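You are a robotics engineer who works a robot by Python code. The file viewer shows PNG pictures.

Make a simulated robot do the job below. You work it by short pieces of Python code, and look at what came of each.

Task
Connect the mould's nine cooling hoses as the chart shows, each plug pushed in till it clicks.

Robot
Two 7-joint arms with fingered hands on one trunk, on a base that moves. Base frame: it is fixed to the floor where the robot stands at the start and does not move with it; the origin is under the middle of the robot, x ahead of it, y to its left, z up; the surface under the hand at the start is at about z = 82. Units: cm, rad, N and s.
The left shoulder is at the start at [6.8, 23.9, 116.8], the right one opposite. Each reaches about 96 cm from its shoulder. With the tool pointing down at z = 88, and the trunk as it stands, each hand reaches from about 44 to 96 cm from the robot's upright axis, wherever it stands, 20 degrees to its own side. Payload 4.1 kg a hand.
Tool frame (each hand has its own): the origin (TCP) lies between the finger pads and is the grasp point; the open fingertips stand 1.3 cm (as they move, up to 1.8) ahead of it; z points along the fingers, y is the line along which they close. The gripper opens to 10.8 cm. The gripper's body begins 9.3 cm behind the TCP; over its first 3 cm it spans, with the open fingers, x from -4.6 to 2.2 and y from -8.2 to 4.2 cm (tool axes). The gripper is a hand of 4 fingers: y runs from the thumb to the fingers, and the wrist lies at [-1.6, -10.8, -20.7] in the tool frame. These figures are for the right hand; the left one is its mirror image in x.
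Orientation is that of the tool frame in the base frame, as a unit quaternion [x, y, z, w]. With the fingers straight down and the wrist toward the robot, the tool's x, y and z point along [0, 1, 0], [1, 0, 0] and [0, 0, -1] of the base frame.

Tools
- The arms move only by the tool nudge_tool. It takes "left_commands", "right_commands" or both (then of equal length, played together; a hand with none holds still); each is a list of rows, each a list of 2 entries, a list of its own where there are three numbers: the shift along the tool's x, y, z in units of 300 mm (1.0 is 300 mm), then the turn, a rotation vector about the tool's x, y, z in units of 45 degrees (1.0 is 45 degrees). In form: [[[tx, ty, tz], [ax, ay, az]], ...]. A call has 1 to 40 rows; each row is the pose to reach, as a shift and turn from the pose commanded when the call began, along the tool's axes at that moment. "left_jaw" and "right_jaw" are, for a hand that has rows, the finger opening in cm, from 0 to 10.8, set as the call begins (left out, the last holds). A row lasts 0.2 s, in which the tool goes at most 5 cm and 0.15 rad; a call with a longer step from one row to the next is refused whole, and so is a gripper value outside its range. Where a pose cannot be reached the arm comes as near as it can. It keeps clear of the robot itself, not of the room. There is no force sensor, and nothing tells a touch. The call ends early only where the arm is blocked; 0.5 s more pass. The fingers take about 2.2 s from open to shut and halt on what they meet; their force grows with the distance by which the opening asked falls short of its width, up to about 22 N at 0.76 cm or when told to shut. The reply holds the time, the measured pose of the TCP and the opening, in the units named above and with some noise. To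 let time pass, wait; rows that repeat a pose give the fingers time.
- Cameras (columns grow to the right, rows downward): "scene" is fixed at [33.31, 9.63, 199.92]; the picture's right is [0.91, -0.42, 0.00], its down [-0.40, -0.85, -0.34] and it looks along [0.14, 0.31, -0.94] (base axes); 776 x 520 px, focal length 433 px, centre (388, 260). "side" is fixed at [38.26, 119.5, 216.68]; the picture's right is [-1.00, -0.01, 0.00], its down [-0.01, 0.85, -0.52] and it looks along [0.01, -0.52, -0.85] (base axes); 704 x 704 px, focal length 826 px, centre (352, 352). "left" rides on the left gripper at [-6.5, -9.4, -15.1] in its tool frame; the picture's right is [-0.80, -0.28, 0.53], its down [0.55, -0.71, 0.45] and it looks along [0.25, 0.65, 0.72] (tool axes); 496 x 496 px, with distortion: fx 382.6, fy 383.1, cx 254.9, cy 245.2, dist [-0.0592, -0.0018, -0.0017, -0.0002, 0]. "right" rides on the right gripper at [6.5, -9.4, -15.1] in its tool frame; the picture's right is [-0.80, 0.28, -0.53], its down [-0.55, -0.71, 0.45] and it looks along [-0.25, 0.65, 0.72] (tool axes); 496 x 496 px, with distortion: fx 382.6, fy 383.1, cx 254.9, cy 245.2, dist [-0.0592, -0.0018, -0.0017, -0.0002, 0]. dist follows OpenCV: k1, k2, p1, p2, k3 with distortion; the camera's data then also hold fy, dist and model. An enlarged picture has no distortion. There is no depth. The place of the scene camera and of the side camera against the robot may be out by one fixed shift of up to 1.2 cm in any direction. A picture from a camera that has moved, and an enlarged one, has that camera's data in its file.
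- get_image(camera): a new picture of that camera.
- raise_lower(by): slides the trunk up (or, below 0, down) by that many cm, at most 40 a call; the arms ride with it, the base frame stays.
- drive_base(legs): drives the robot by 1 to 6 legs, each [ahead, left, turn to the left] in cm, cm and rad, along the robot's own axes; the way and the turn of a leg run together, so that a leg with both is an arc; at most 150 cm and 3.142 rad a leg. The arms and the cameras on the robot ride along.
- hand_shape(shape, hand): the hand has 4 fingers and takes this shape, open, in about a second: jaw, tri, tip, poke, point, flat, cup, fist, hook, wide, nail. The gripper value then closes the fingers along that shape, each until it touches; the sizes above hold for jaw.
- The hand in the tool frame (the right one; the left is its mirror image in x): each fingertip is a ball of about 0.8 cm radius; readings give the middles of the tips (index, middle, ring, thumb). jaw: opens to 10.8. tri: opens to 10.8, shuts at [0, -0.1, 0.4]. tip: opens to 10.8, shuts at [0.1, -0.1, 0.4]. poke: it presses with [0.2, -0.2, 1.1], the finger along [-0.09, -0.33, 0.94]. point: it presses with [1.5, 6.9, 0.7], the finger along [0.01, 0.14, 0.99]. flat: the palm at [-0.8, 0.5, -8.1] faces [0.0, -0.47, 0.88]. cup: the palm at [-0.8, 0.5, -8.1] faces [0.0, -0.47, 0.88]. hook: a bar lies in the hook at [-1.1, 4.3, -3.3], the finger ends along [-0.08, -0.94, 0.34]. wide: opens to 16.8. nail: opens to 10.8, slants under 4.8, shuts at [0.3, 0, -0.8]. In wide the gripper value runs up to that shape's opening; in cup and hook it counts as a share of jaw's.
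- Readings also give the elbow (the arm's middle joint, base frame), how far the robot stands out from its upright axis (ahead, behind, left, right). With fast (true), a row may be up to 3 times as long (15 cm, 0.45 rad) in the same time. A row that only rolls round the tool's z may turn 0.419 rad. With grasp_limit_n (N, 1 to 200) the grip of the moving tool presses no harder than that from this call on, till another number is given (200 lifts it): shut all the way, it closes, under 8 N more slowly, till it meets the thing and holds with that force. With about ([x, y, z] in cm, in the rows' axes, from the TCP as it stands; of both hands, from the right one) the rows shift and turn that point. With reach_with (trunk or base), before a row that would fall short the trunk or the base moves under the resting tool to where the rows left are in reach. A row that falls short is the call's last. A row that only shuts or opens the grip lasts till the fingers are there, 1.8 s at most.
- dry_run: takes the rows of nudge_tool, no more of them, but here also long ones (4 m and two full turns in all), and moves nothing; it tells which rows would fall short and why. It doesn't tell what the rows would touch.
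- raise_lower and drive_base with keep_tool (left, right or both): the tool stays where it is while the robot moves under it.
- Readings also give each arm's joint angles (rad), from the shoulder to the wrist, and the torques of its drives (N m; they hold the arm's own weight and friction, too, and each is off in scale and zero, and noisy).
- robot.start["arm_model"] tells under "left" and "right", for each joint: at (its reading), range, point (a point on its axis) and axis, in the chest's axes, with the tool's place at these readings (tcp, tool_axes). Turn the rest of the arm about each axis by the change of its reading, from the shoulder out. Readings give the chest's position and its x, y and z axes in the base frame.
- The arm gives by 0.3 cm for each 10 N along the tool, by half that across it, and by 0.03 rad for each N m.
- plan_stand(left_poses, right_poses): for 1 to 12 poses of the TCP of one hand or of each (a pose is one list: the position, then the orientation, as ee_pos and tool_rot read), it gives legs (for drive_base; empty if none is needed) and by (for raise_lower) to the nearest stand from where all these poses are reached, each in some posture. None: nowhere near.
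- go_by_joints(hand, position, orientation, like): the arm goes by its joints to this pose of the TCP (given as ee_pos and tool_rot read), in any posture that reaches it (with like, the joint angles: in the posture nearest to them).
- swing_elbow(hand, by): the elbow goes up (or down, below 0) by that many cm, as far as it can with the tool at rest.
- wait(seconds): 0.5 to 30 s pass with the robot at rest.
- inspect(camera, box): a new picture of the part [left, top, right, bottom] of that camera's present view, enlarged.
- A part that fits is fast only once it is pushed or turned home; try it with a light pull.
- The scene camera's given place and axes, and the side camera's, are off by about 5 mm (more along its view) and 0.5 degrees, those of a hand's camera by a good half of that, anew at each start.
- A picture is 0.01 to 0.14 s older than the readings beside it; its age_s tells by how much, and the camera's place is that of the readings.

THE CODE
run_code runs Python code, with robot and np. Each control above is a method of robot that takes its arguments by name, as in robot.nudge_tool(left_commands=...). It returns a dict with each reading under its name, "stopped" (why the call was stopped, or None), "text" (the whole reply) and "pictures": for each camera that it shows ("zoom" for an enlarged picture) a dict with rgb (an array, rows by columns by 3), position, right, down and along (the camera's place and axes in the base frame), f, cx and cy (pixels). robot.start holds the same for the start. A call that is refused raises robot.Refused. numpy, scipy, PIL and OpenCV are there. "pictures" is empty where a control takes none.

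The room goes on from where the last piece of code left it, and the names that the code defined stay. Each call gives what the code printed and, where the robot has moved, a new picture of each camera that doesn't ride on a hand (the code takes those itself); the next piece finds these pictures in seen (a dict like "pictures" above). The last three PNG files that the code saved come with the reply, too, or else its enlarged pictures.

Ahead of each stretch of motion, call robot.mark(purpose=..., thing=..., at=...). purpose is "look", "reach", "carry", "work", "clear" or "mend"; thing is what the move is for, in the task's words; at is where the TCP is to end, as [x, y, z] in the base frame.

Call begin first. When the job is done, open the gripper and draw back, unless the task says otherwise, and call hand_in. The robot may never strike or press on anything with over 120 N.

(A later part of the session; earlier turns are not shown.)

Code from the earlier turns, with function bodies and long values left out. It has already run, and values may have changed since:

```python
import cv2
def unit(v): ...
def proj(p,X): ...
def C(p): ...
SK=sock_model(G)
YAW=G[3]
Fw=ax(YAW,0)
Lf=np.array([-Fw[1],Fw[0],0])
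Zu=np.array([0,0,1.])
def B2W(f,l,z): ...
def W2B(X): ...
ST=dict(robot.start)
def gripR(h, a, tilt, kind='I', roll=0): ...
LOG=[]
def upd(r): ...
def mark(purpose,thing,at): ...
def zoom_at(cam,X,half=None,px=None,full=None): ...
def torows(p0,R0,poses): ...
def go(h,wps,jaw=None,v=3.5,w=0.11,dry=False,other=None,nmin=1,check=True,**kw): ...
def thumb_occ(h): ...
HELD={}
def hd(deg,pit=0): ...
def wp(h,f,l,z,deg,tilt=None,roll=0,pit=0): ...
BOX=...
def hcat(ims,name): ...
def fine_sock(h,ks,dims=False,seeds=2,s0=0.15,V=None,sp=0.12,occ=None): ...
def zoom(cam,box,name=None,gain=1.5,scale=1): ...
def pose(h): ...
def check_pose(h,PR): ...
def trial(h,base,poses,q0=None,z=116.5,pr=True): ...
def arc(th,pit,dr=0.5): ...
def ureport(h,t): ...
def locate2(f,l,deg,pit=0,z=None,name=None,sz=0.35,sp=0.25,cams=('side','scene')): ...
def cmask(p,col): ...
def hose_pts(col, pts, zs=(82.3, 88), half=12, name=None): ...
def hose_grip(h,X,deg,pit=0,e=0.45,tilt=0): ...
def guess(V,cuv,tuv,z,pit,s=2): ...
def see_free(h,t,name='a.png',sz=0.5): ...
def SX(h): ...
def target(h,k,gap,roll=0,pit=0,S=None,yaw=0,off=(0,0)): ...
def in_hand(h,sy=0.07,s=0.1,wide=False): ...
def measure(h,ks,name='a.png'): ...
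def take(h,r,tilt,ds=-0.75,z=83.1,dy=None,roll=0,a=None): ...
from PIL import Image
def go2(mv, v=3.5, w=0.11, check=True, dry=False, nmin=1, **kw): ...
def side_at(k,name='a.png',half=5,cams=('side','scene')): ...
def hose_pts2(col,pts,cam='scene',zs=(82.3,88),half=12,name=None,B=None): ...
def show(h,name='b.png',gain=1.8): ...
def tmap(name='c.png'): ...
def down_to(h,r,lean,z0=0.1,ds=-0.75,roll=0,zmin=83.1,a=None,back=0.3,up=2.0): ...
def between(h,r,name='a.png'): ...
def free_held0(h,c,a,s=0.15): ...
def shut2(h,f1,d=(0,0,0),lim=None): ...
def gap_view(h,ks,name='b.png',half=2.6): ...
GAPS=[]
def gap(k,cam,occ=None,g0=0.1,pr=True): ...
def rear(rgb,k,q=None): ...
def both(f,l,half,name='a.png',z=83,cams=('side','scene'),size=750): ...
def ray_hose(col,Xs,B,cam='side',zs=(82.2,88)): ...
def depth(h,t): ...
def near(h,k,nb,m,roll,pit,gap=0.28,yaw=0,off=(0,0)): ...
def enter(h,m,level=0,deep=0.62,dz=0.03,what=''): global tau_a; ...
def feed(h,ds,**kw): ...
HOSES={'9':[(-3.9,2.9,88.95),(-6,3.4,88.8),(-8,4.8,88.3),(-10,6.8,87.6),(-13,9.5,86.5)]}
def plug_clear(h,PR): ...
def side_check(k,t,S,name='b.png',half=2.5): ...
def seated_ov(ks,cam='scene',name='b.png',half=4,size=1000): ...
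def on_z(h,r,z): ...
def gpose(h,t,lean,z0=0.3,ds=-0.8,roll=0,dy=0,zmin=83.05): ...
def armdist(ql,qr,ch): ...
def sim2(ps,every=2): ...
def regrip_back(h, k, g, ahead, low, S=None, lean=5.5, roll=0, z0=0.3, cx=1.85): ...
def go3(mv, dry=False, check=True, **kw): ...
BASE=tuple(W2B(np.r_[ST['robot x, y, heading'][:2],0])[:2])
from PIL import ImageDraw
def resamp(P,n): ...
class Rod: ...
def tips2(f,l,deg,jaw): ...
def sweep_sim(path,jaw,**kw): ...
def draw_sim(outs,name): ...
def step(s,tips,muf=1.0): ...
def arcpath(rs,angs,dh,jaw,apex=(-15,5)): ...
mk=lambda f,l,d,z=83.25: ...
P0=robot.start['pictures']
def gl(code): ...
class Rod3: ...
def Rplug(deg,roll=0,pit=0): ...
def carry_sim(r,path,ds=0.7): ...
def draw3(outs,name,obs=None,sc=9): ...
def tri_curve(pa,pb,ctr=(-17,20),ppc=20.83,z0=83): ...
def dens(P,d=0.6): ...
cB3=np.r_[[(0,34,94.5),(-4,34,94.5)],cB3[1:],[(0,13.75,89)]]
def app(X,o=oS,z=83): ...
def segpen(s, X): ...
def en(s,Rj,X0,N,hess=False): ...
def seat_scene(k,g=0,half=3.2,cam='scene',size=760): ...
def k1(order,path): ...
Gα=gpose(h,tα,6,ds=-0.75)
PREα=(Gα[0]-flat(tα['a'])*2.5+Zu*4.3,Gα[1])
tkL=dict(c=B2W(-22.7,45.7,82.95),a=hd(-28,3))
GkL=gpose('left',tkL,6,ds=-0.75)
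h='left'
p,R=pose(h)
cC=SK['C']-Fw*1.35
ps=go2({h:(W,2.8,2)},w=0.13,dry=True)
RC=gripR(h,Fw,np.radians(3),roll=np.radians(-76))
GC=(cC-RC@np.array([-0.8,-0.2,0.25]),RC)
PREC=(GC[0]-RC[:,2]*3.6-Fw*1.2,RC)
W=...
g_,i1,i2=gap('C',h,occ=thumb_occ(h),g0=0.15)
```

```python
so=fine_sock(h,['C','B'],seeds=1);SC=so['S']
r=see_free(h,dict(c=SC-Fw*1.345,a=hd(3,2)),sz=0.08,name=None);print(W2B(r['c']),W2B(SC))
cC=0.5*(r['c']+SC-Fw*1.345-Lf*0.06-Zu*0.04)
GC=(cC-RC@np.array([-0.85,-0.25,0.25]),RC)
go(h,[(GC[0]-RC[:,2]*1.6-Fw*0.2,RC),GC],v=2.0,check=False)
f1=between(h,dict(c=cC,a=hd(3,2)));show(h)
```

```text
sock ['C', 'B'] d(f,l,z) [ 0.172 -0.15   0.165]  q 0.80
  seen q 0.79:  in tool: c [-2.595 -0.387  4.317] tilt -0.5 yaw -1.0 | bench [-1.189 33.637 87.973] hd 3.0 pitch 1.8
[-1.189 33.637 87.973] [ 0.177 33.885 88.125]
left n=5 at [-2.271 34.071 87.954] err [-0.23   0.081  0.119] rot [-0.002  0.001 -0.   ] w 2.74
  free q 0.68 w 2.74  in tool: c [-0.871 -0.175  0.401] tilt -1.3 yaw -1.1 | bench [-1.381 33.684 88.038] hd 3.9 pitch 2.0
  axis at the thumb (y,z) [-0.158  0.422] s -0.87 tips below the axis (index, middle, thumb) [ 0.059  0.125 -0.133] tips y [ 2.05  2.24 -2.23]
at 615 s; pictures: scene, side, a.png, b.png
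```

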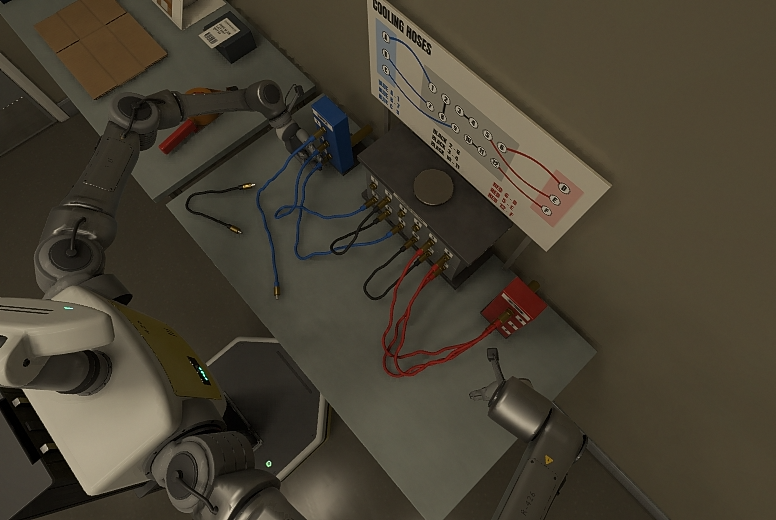

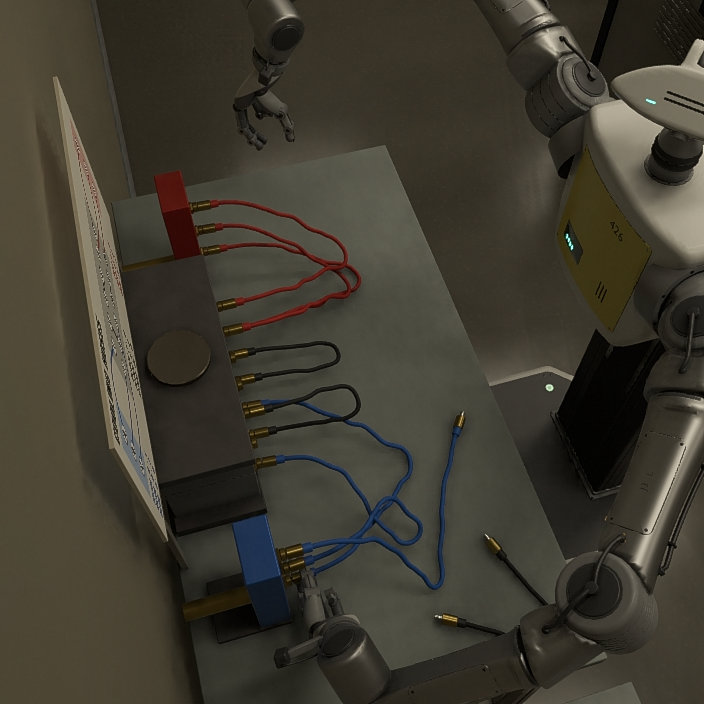

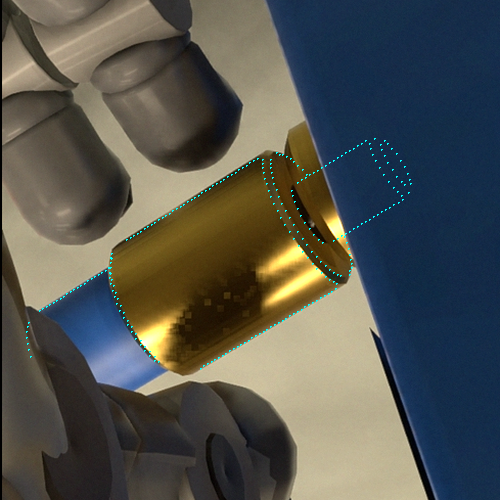

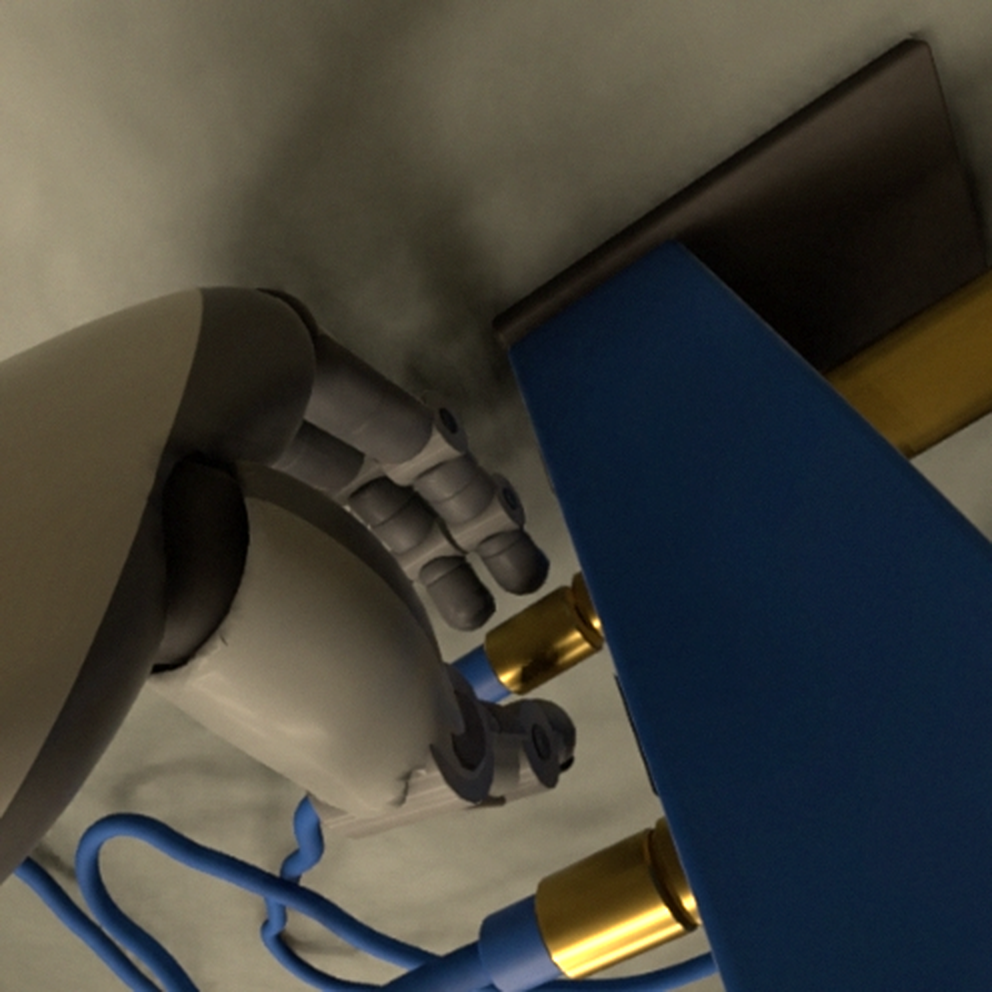

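```python
t=shut2(h,f1,d=(0,0.05,0.15),lim=200)
mark('work','press the blue plug home in socket C',pose(h)[0]+Fw*0.3)
tau_a=np.array(ST[h+'_joint torques'])
feed(h,[(0.35,0,0),(0.65,0,0),(0.9,0,0)]);side_at('C',half=4,name='b.png')
```

```text
shut: force [ 0.1  2.3 -0.2] [[-0.89, 1.08, 0.4], [1.13, 0.92, 0.39], [2.74, -0.68, -6.54], [-0.01, -1.57, 0.26]]
  t 617.7 held q 0.62 K 0.04 w 1.07  in tool: c [-0.908 -0.326 -0.169] tilt -0.3 yaw -0.2 | bench [-1.229 34.048 88.27 ] hd 2.9 pitch 1.0
  tips below the axis [0.569 0.549 0.425]
  feed: asked [ 0.9 -0.   0. ] went [ 0.603 -0.278 -0.214] force change [8.5 6.5 1.7] total [8.5 6.5 1.7] w 0.9
at 619 s; pictures: scene, side, a.png, b.png
```

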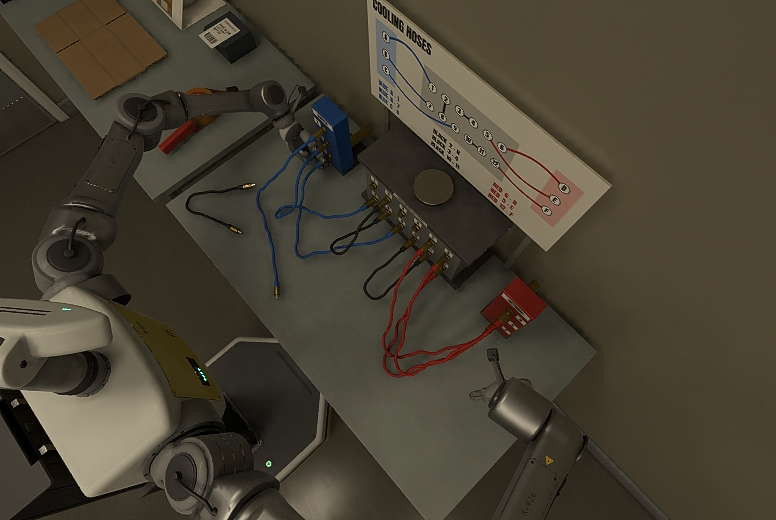

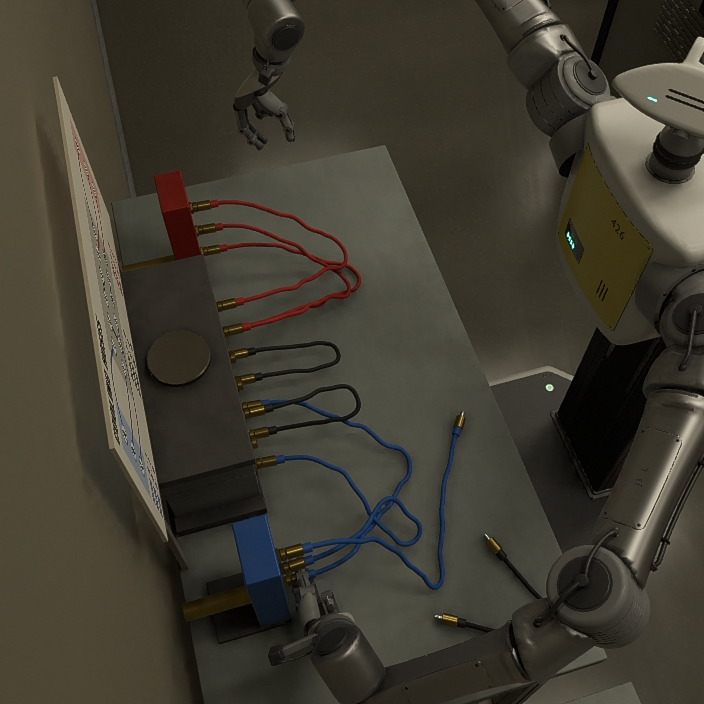

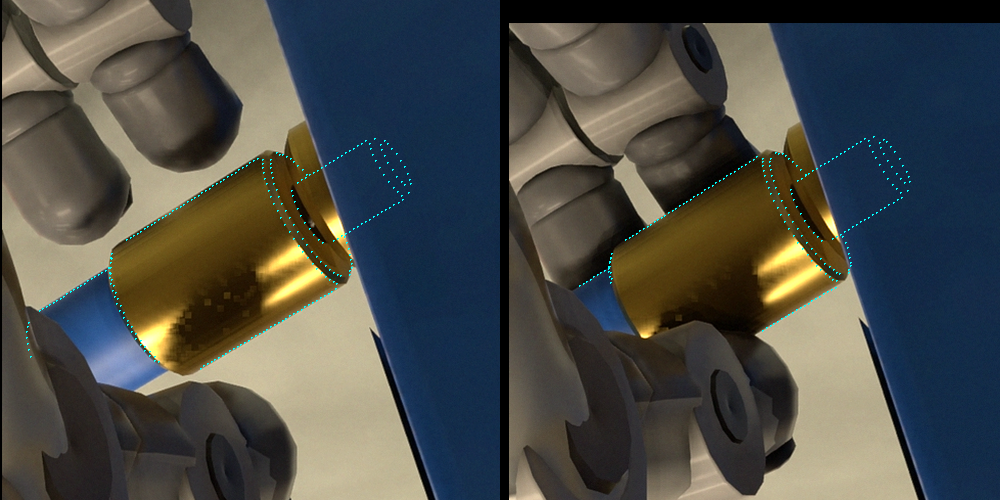

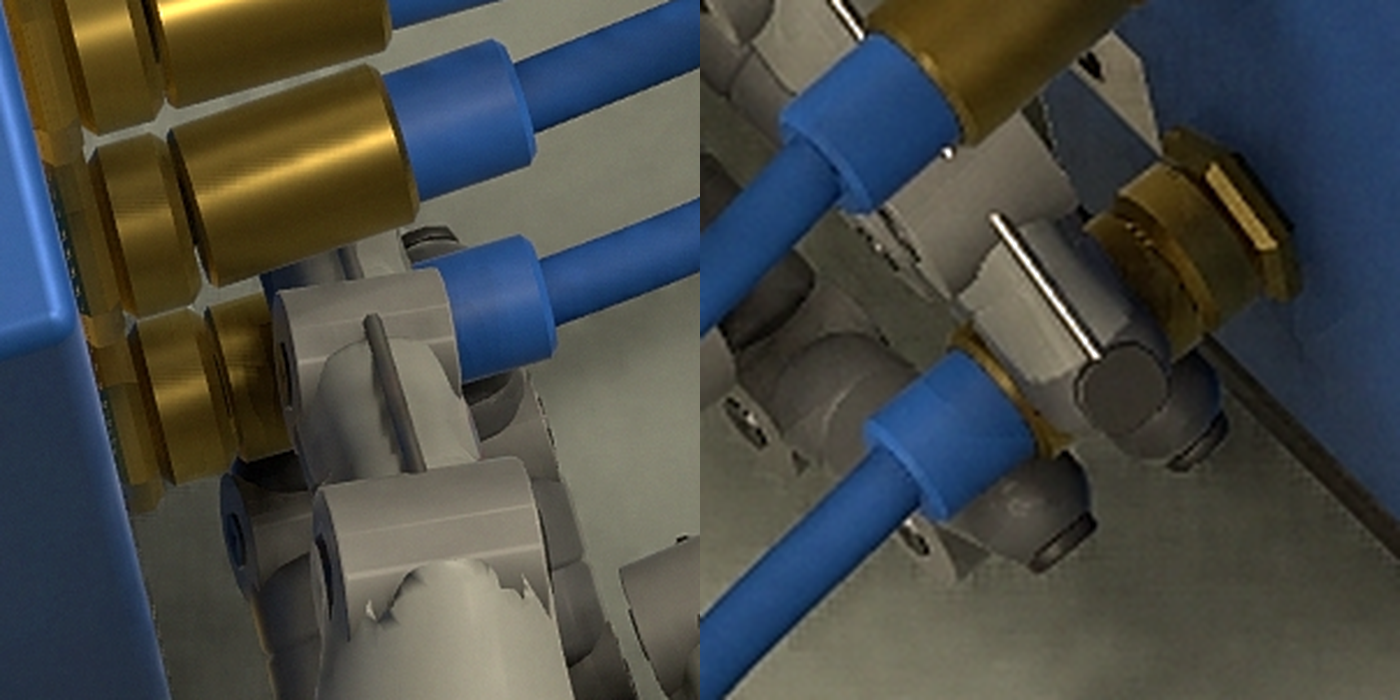

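```python
feed(h,[(0.25,0,0),(0.45,0,0)]);hcat([seat_scene('C',cam='side',half=3.0,size=700)],'c.png');print(ST[h+'_fingertips'])
mark('work','light pull on the plug in socket C',pose(h)[0]-Fw*0.6)
feed(h,[(-0.55,0,0),(-1.1,0,0)]);hcat([seat_scene('C',cam='side',half=3.0,size=700),seat_scene('C',half=3.0,size=700)],'a.png')
```

```text
feed: asked [0.45 0.   0.  ] went [ 0.515 -0.497  0.042] force change [-1.6  9.6  2.7] total [ 6.8 16.   4.4] w 0.8
[[-0.89, 0.73, 0.36], [1.16, 0.51, 0.15], [2.84, -0.52, -7.05], [-0.09, -1.07, 0.15]]
  feed: asked [-1.1 -0.   0. ] went [-0.479 -0.114  0.186] force change [-14.    1.7  -1.7] total [-7.2 17.8  2.7] w 0.54
at 621 s; pictures: scene, side, c.png, a.png
```

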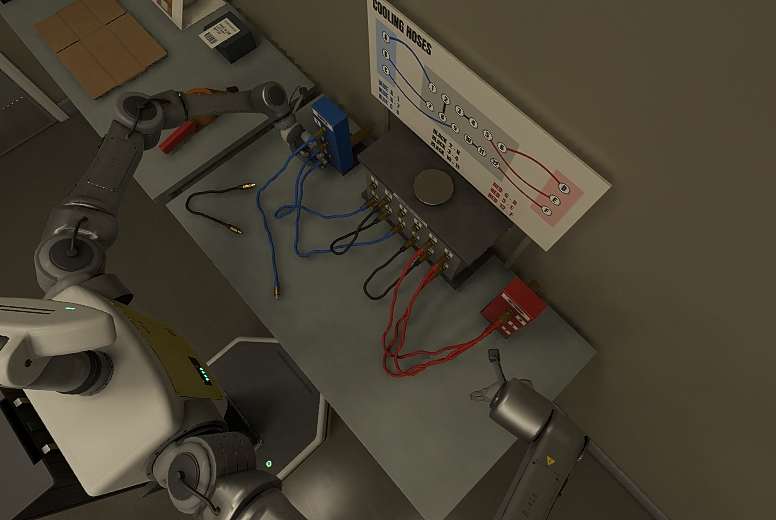

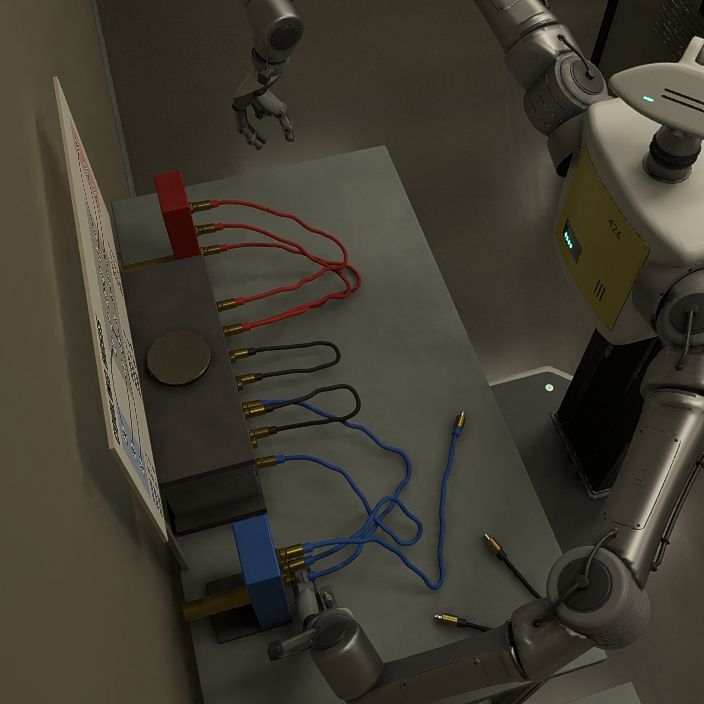

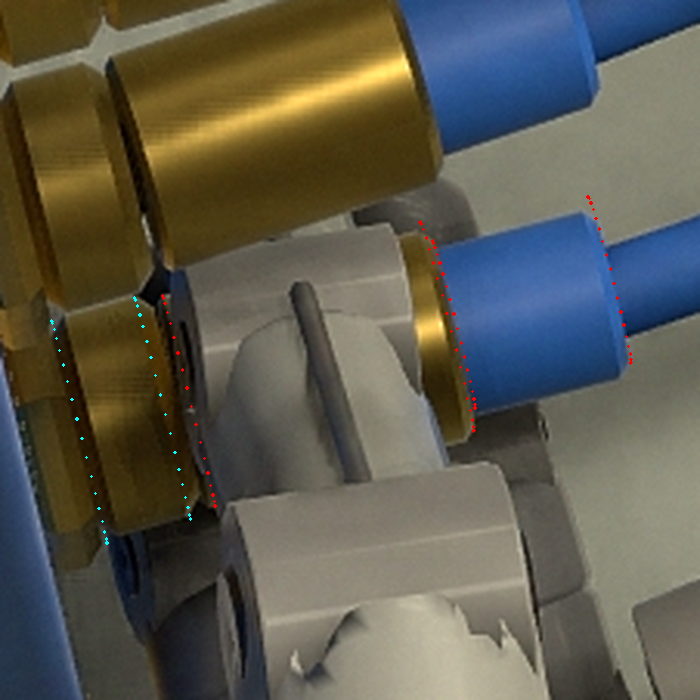

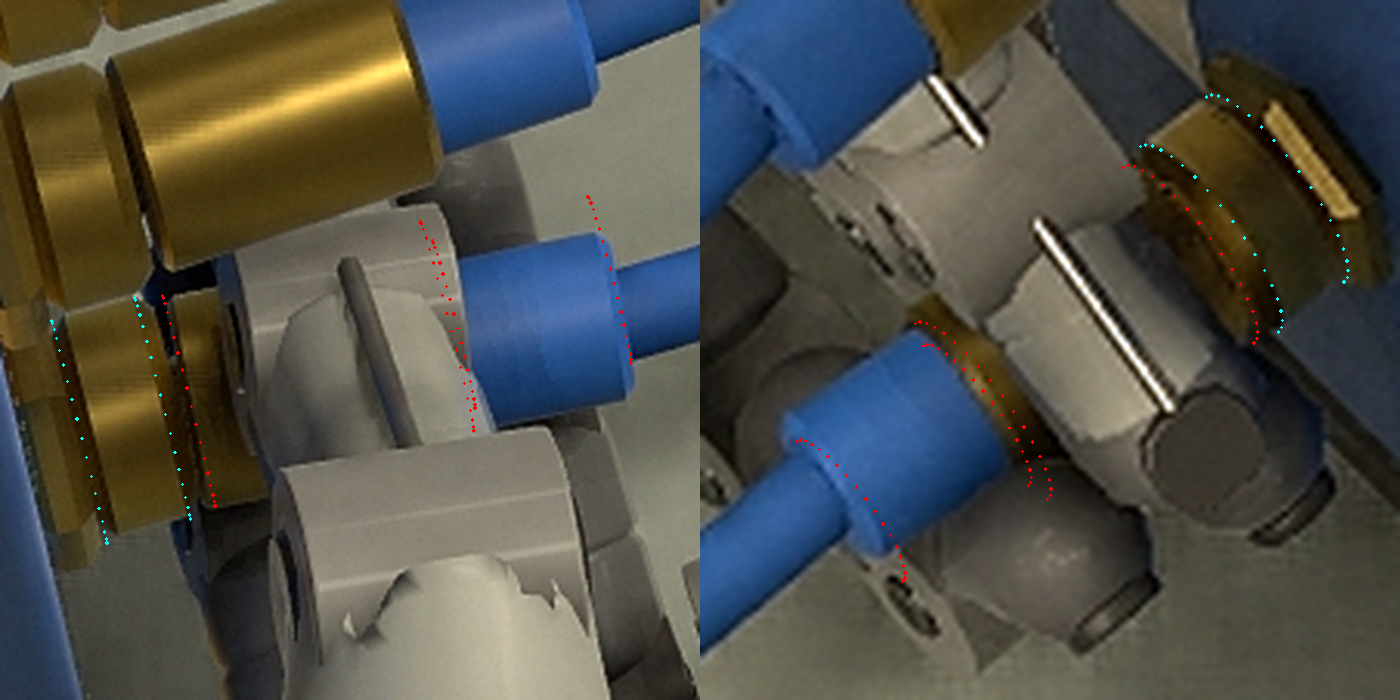

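```python
p,R=pose(h);mark('clear','let go of the plug in socket C',p-R[:,2]*4)
ps=[(p,R)]*3+[(p-R[:,2]*a-Fw*b,R) for a,b in((1.0,0.3),(2.4,0.7),(3.6,1.1),(4.0,1.2))]
upd(robot.nudge_tool(left_commands=torows(p,R,ps),left_jaw=2.8));print(W2B(pose(h)[0]))
g_,i1,i2=gap('C',h,occ=thumb_occ(h),g0=0.03);hcat([i1,i2],'a.png');side_at('C',half=4,name='b.png')
```

```text
[-3.297 37.789 88.642]
t 624 C by left: gap 0.042 yaw 1.3 pitch 2.0 (q 0.84 0.75)
at 624 s; pictures: scene, side, a.png, b.png
```

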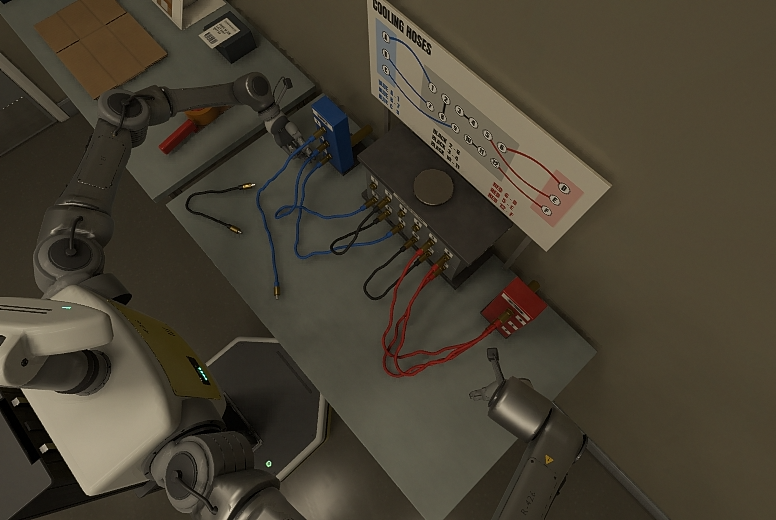

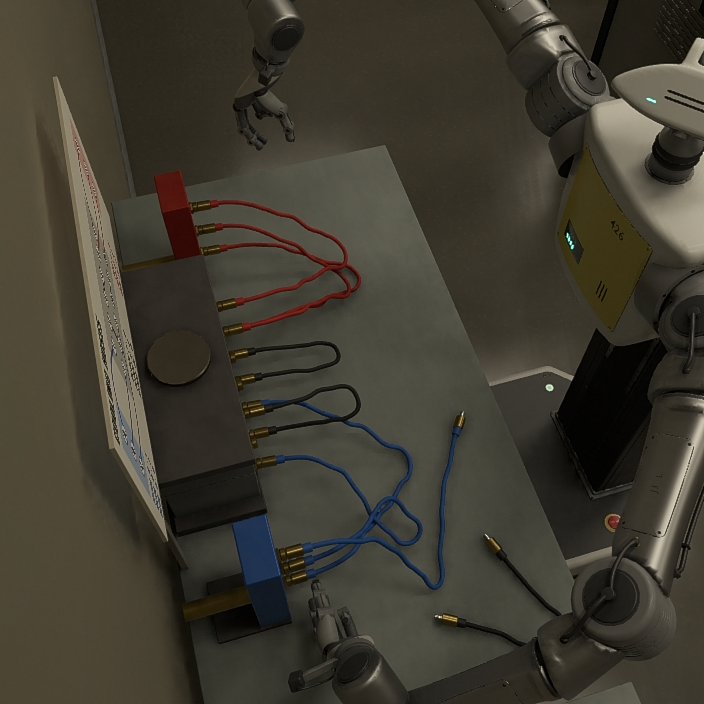

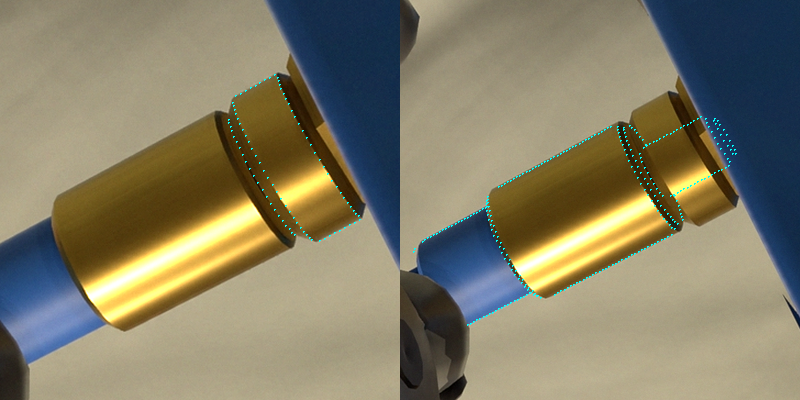

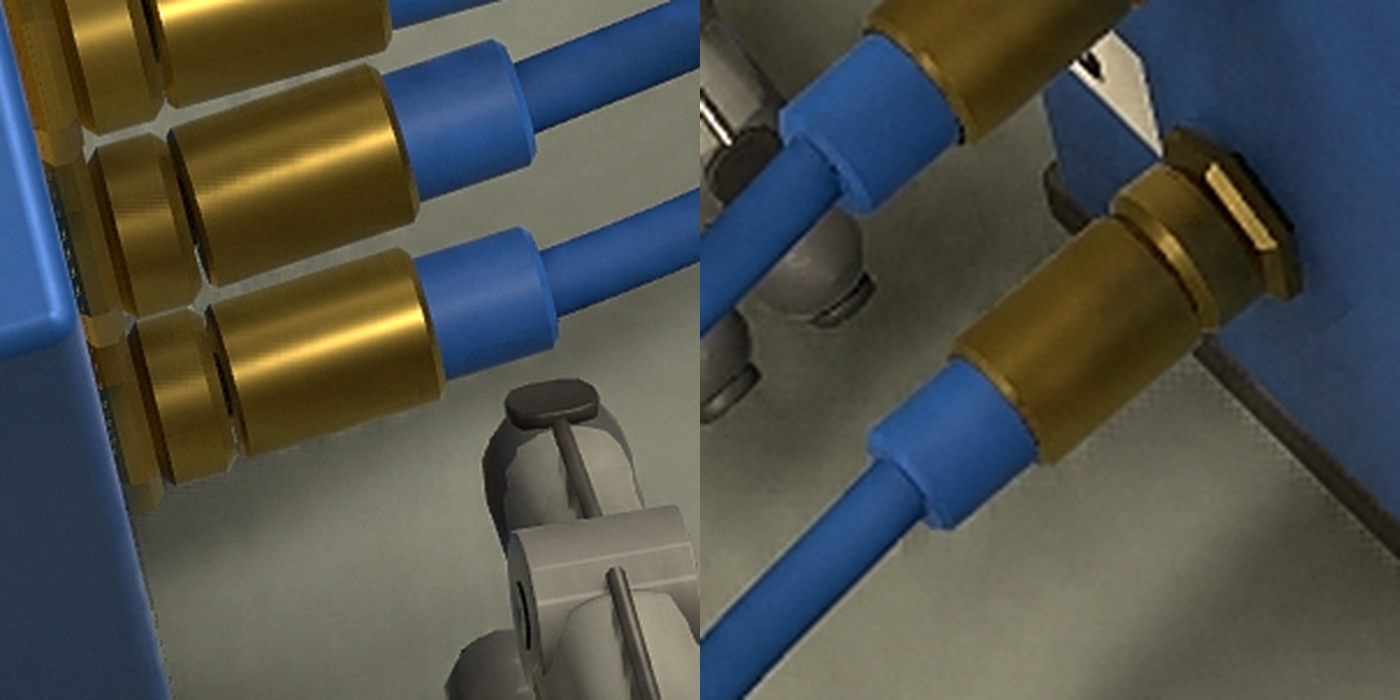

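```python
print([(int(t_),k_,c_,round(float(g_),3)) for t_,k_,c_,g_ in GAPS])
for k_ in('A','B','C','7','2','9','10','11','5','6','D','E','F'): gap(k_,'side',g0=0.03)
```

```text
[(331, 'C', 'right', 0.146), (331, '7', 'side', 0.061), (331, '9', 'side', 0.004), (335, 'B', 'right', 0.024), (336, 'B', 'right', 0.012), (336, 'C', 'right', 0.137), (373, '8', 'side', 0.145), (374, '8', 'side', 0.104), (375, '8', 'side', 0.092), (396, '2', 'side', 0.036), (431, 'F', 'side', 0.343), (437, 'F', 'side', 0.217), (441, 'F', 'side', 0.229), (614, 'C', 'left', 0.144), (623, 'C', 'left', 0.042)]
t 624 A by side: gap 0.012 yaw 1.0 pitch 1.2 (q 0.73 0.76)
t 624 B by side: gap 0.024 yaw 3.7 pitch 0.4 (q 0.70 0.72)
t 624 C by side: gap 0.053 yaw 1.1 pitch 0.4 (q 0.76 0.77)
t 624 7 by side: gap 0.044 yaw -3.9 pitch 1.7 (q 0.79 0.78)
t 624 2 by side: gap -0.012 yaw -2.5 pitch 6.3 (q 0.67 0.61)
t 624 9 by side: gap -0.029 yaw -2.6 pitch -1.1 (q 0.69 0.67)
t 624 10 by side: gap -0.062 yaw -0.6 pitch 1.8 (q 0.65 0.79)
t 624 11 by side: gap 0.085 yaw -0.1 pitch 0.5 (q 0.49 0.74)
t 624 5 by side: gap 0.144 yaw 1.4 pitch 1.2 (q 0.56 0.78)
t 624 6 by side: gap 0.012 yaw 1.3 pitch 0.4 (q 0.72 0.80)
t 624 D by side: gap -0.001 yaw 0.4 pitch 3.6 (q 0.78 0.76)
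t 624 E by side: gap -0.013 yaw -0.5 pitch 2.5 (q 0.74 0.79)
t 624 F by side: gap 0.121 yaw -1.7 pitch 0.7 (q 0.54 0.81)
at 624 s; pictures: 1685_zoom.png, 1686_zoom.png, 1687_zoom.png
```

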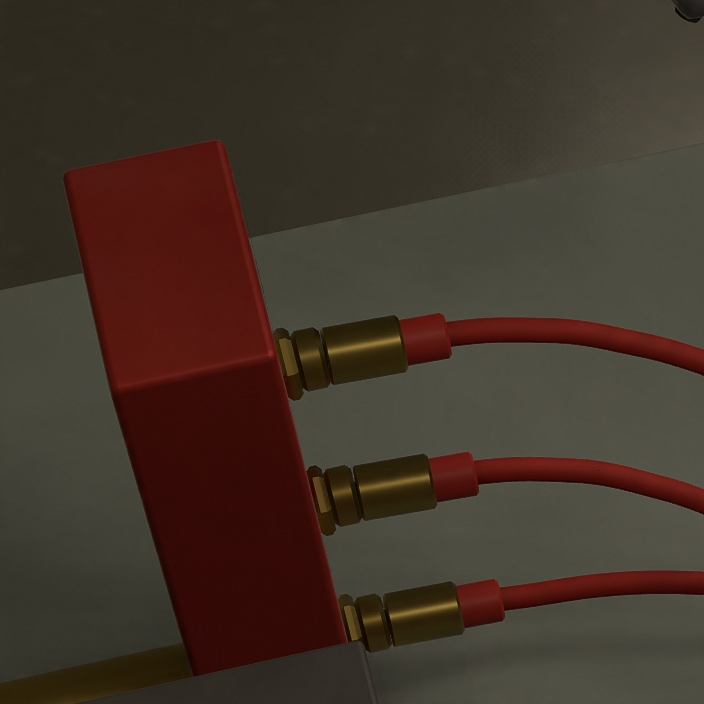

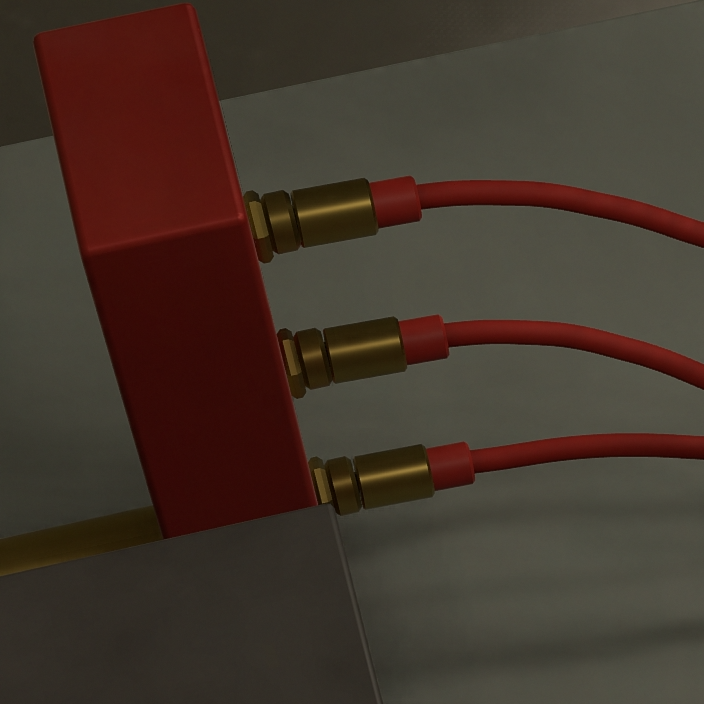

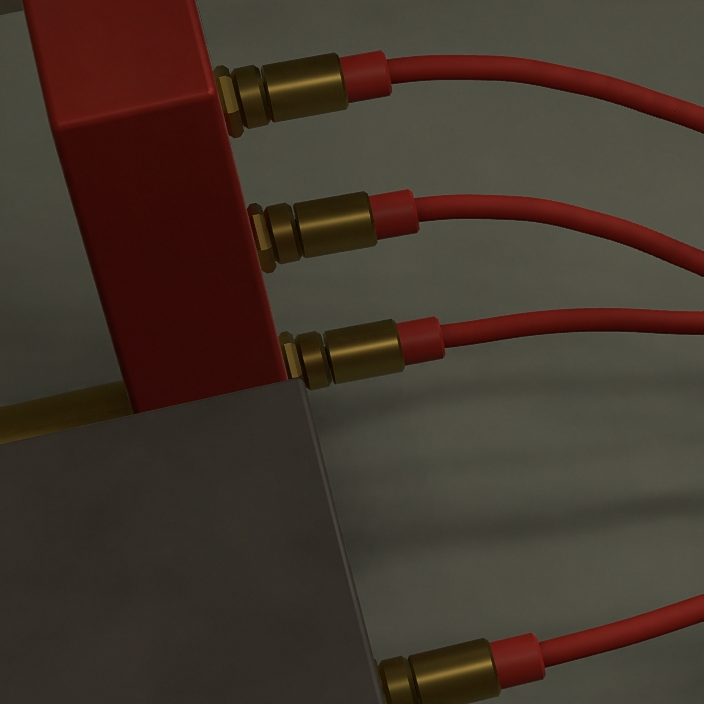

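```python
def strip(k,cam='side',ppc=150,fr=(1.3,-4.2),hw=1.15,gain=2.2,S=None):
    S=SK[k] if S is None else S;z=zoom_at(cam,S-Fw*1.4,half=3.6);q=C(z);v=unit(np.cross(Fw,unit(q['position']-S)))
    ff=np.arange(fr[0],fr[1],-1/ppc);ww=np.arange(-hw,hw,1/ppc);X=S+ff[None,:,None]*Fw+ww[:,None,None]*v;uv=proj(q,X.reshape(-1,3)).reshape(len(ww),len(ff),2).astype(np.float32)
    a=cv2.remap(z['rgb'].astype(np.float32),uv[...,0]-.5,uv[...,1]-.5,cv2.INTER_CUBIC);im=Image.fromarray(np.clip(a*gain,0,255).astype(np.uint8));d=ImageDraw.Draw(im);d.text((4,4),k,fill='yellow')
    for f in(0,-2.4,-3.8): x=(fr[0]-f)*ppc;d.line([(x,0),(x,14)],fill='cyan');d.line([(x,im.size[1]-14),(x,im.size[1])],fill='cyan')
    return im
def sheet(ims,name,nc=2):
    w,h_=ims[0].size;out=Image.new('RGB',(w*nc,h_*((len(ims)+nc-1)//nc)))
    for i,im in enumerate(ims): out.paste(im,(w*(i%nc),h_*(i//nc)))
    out.save(name)
sheet([strip(k_) for k_ in('A','B','C','7','2','9')],'a.png');sheet([strip(k_) for k_ in('10','11','5','6','D','E','F')],'b.png')
```

```text
at 624 s; pictures: a.png, b.png
```

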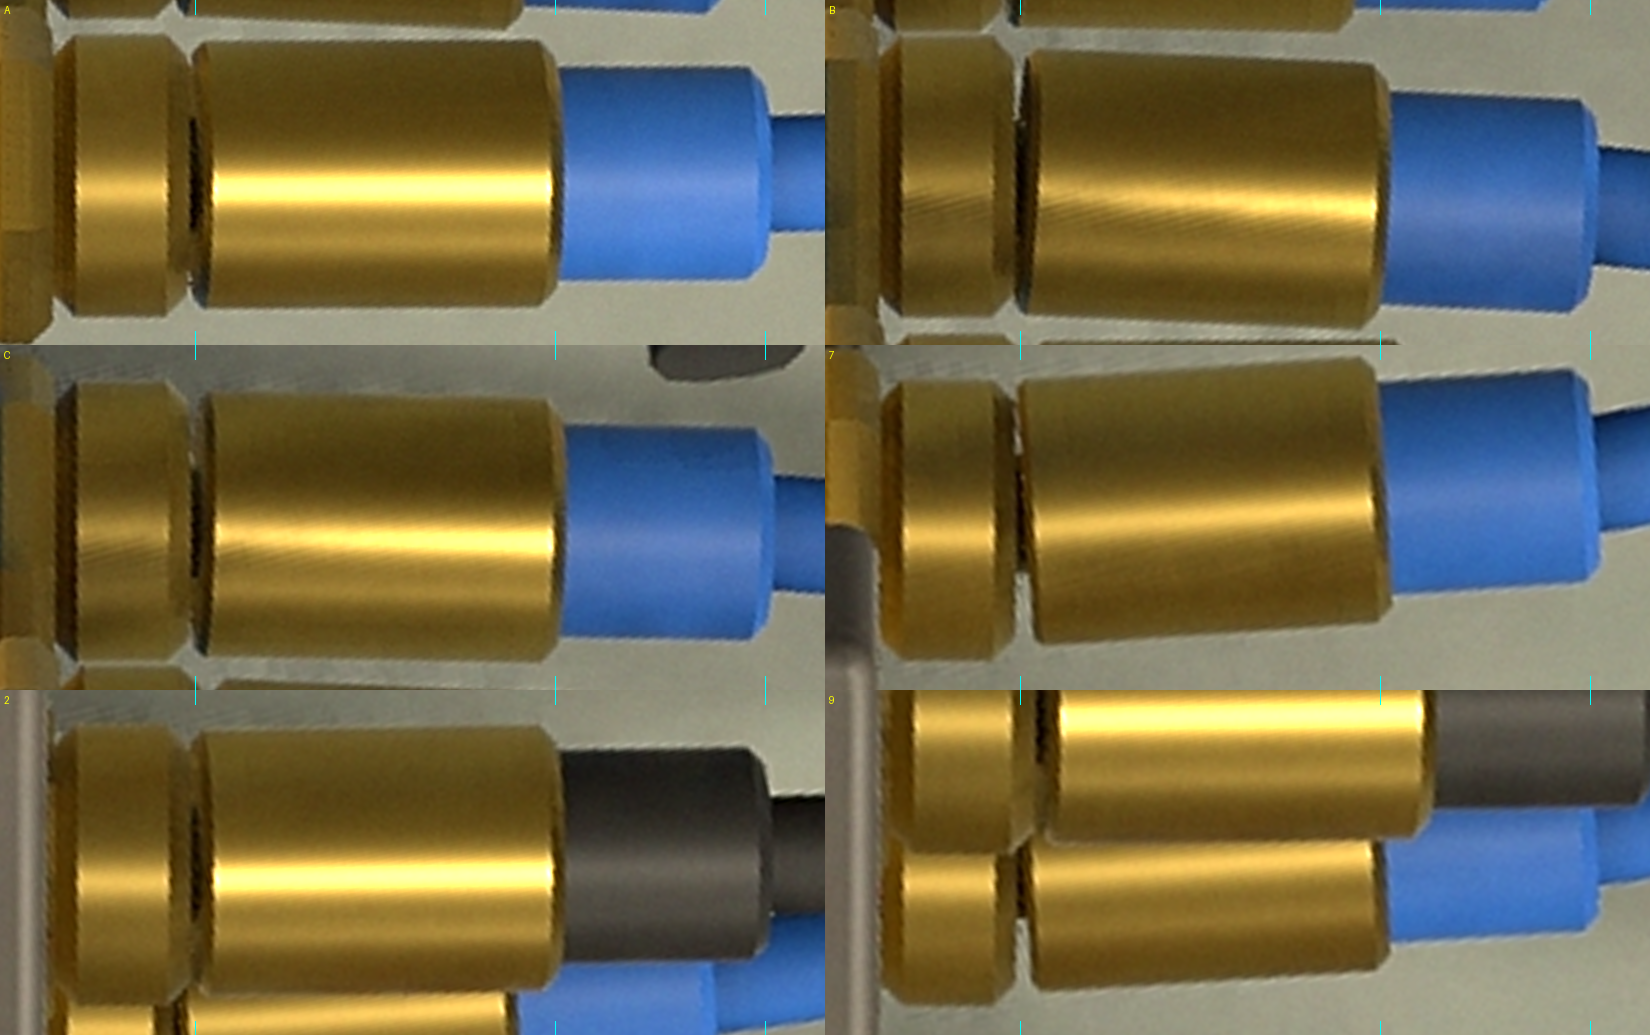

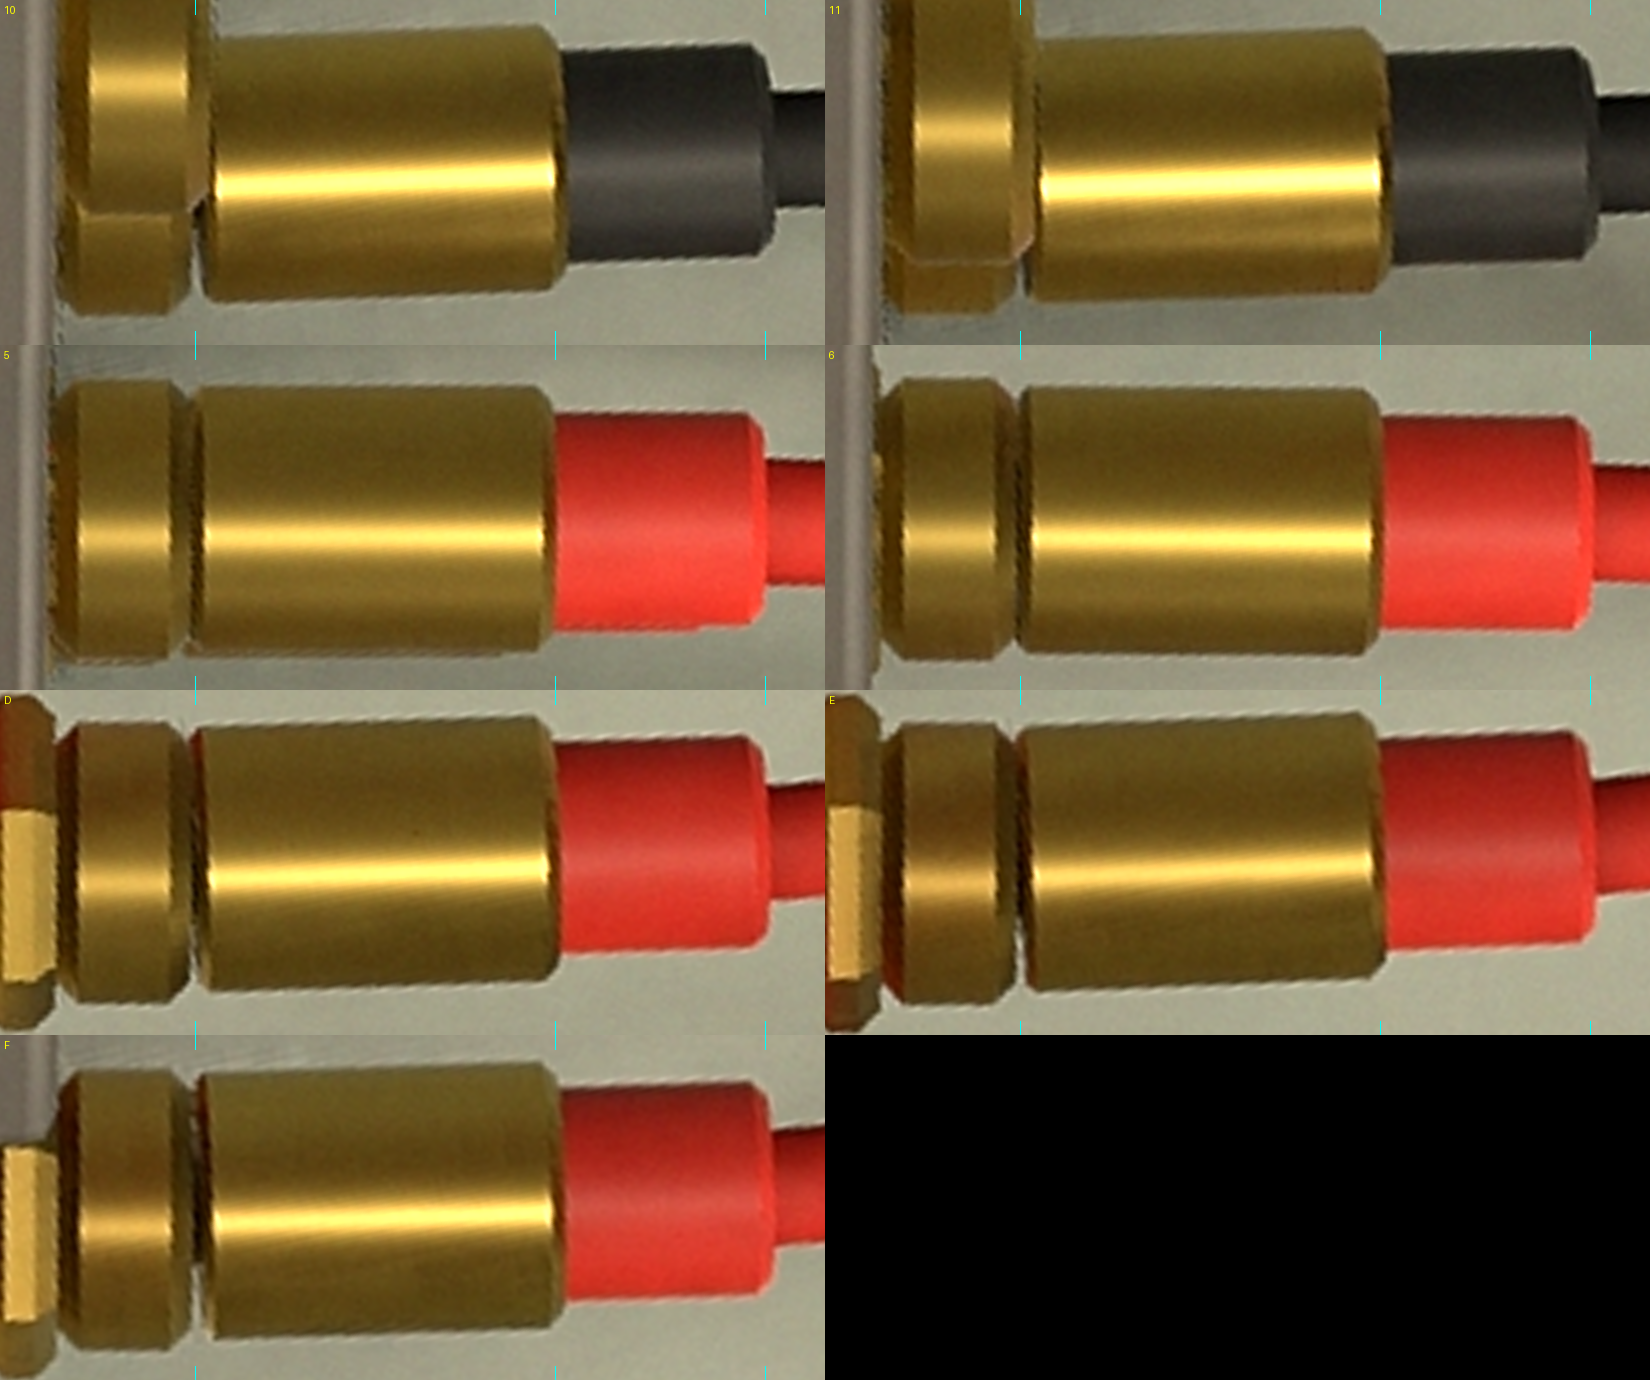

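```python
print(W2B(np.zeros(3)),YAW,{k:v for k,v in ST.items() if 'stand' in k or 'behind' in k})
print(sorted({tuple(W2B(np.r_[L['robot x, y, heading'][:2],0])[:2].round(0)) for L in LOG if 'robot x, y, heading' in L}))
z=zoom('side',[400,0,704,620]);Image.fromarray(np.clip(z['rgb']*3.0,0,255).astype(np.uint8)).save('a.png')
z=zoom('scene',[0,200,480,520]);Image.fromarray(np.clip(z['rgb']*3.0,0,255).astype(np.uint8)).save('b.png')
```

```text
[-69.122 -30.351   0.   ] 0.2943072471282087 {'stands out': [75.1, 28.9, 61.4, 64.8]}
[(np.float64(-84.0), np.float64(-28.0)), (np.float64(-71.0), np.float64(-14.0)), (np.float64(-71.0), np.float64(5.0)), (np.float64(-71.0), np.float64(7.0)), (np.float64(-71.0), np.float64(8.0)), (np.float64(-70.0), np.float64(-8.0)), (np.float64(-70.0), np.float64(-1.0)), (np.float64(-70.0), np.float64(24.0)), (np.float64(-69.0), np.float64(-23.0)), (np.float64(-68.0), np.float64(-26.0)), (np.float64(-68.0), np.float64(0.0)), (np.float64(-68.0), np.float64(28.0))]
at 624 s; pictures: a.png, b.png
```

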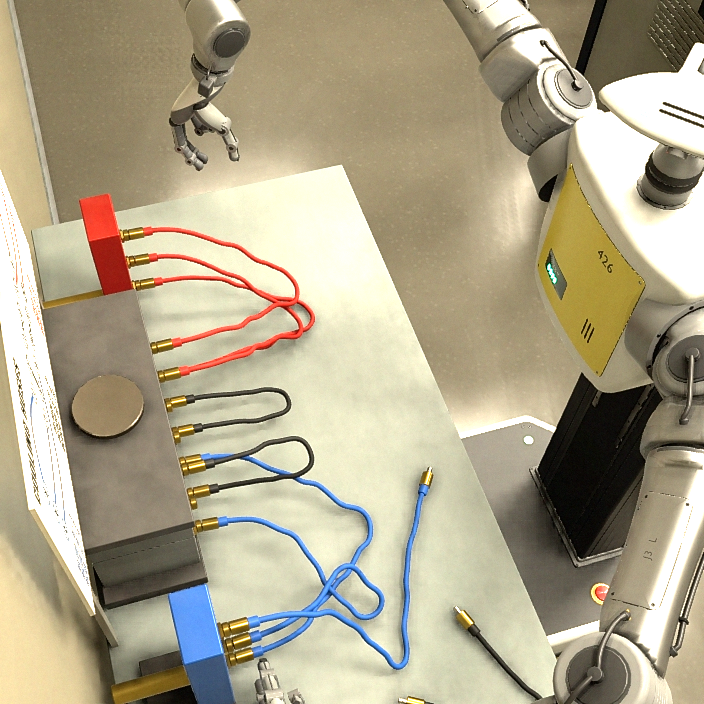

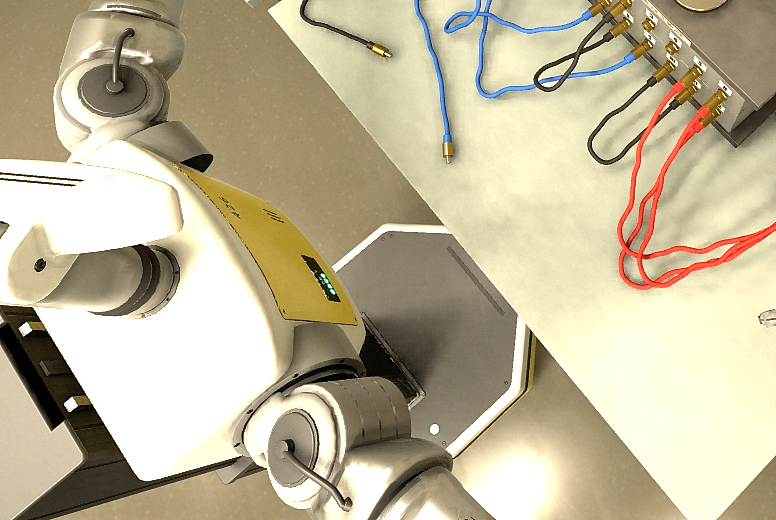

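```python
def ray_at(cam,u,v,zs):
    q=P0[cam];d=q['along']+q['right']*(u-q['cx'])/q['f']+q['down']*(v-q['cy'])/q['f'];return [W2B(q['position']+d*(z_-q['position'][2])/d[2]).round(0).tolist() for z_ in zs]
print('scene top corner',ray_at('scene',51,480,(60,80,90,100)));print('scene low edge',ray_at('scene',84,497,(0,10,30)),ray_at('scene',22,385,(0,10,30)))
print('side foot',ray_at('side',592,68,(0,10,30)),'side top',ray_at('side',612,0,(0,40,80)))
Image.fromarray(np.clip(P0['scene']['rgb']*2.5,0,255).astype(np.uint8)).resize((1164,780)).save('a.png');Image.fromarray(np.clip(P0['side']['rgb']*2.5,0,255).astype(np.uint8)).save('b.png')
```

```text
scene top corner [[-118.0, 22.0, 60.0], [-106.0, 14.0, 80.0], [-100.0, 11.0, 90.0], [-94.0, 7.0, 100.0]]
scene low edge [[-147.0, 30.0, 0.0], [-142.0, 27.0, 10.0], [-130.0, 21.0, 30.0]] [[-146.0, 88.0, 0.0], [-141.0, 82.0, 10.0], [-129.0, 70.0, 30.0]]
side foot [[-161.0, -153.0, 0.0], [-153.0, -142.0, 10.0], [-138.0, -122.0, 30.0]] side top [[-187.0, -189.0, 0.0], [-152.0, -141.0, 40.0], [-117.0, -92.0, 80.0]]
at 624 s; pictures: a.png, b.png
```

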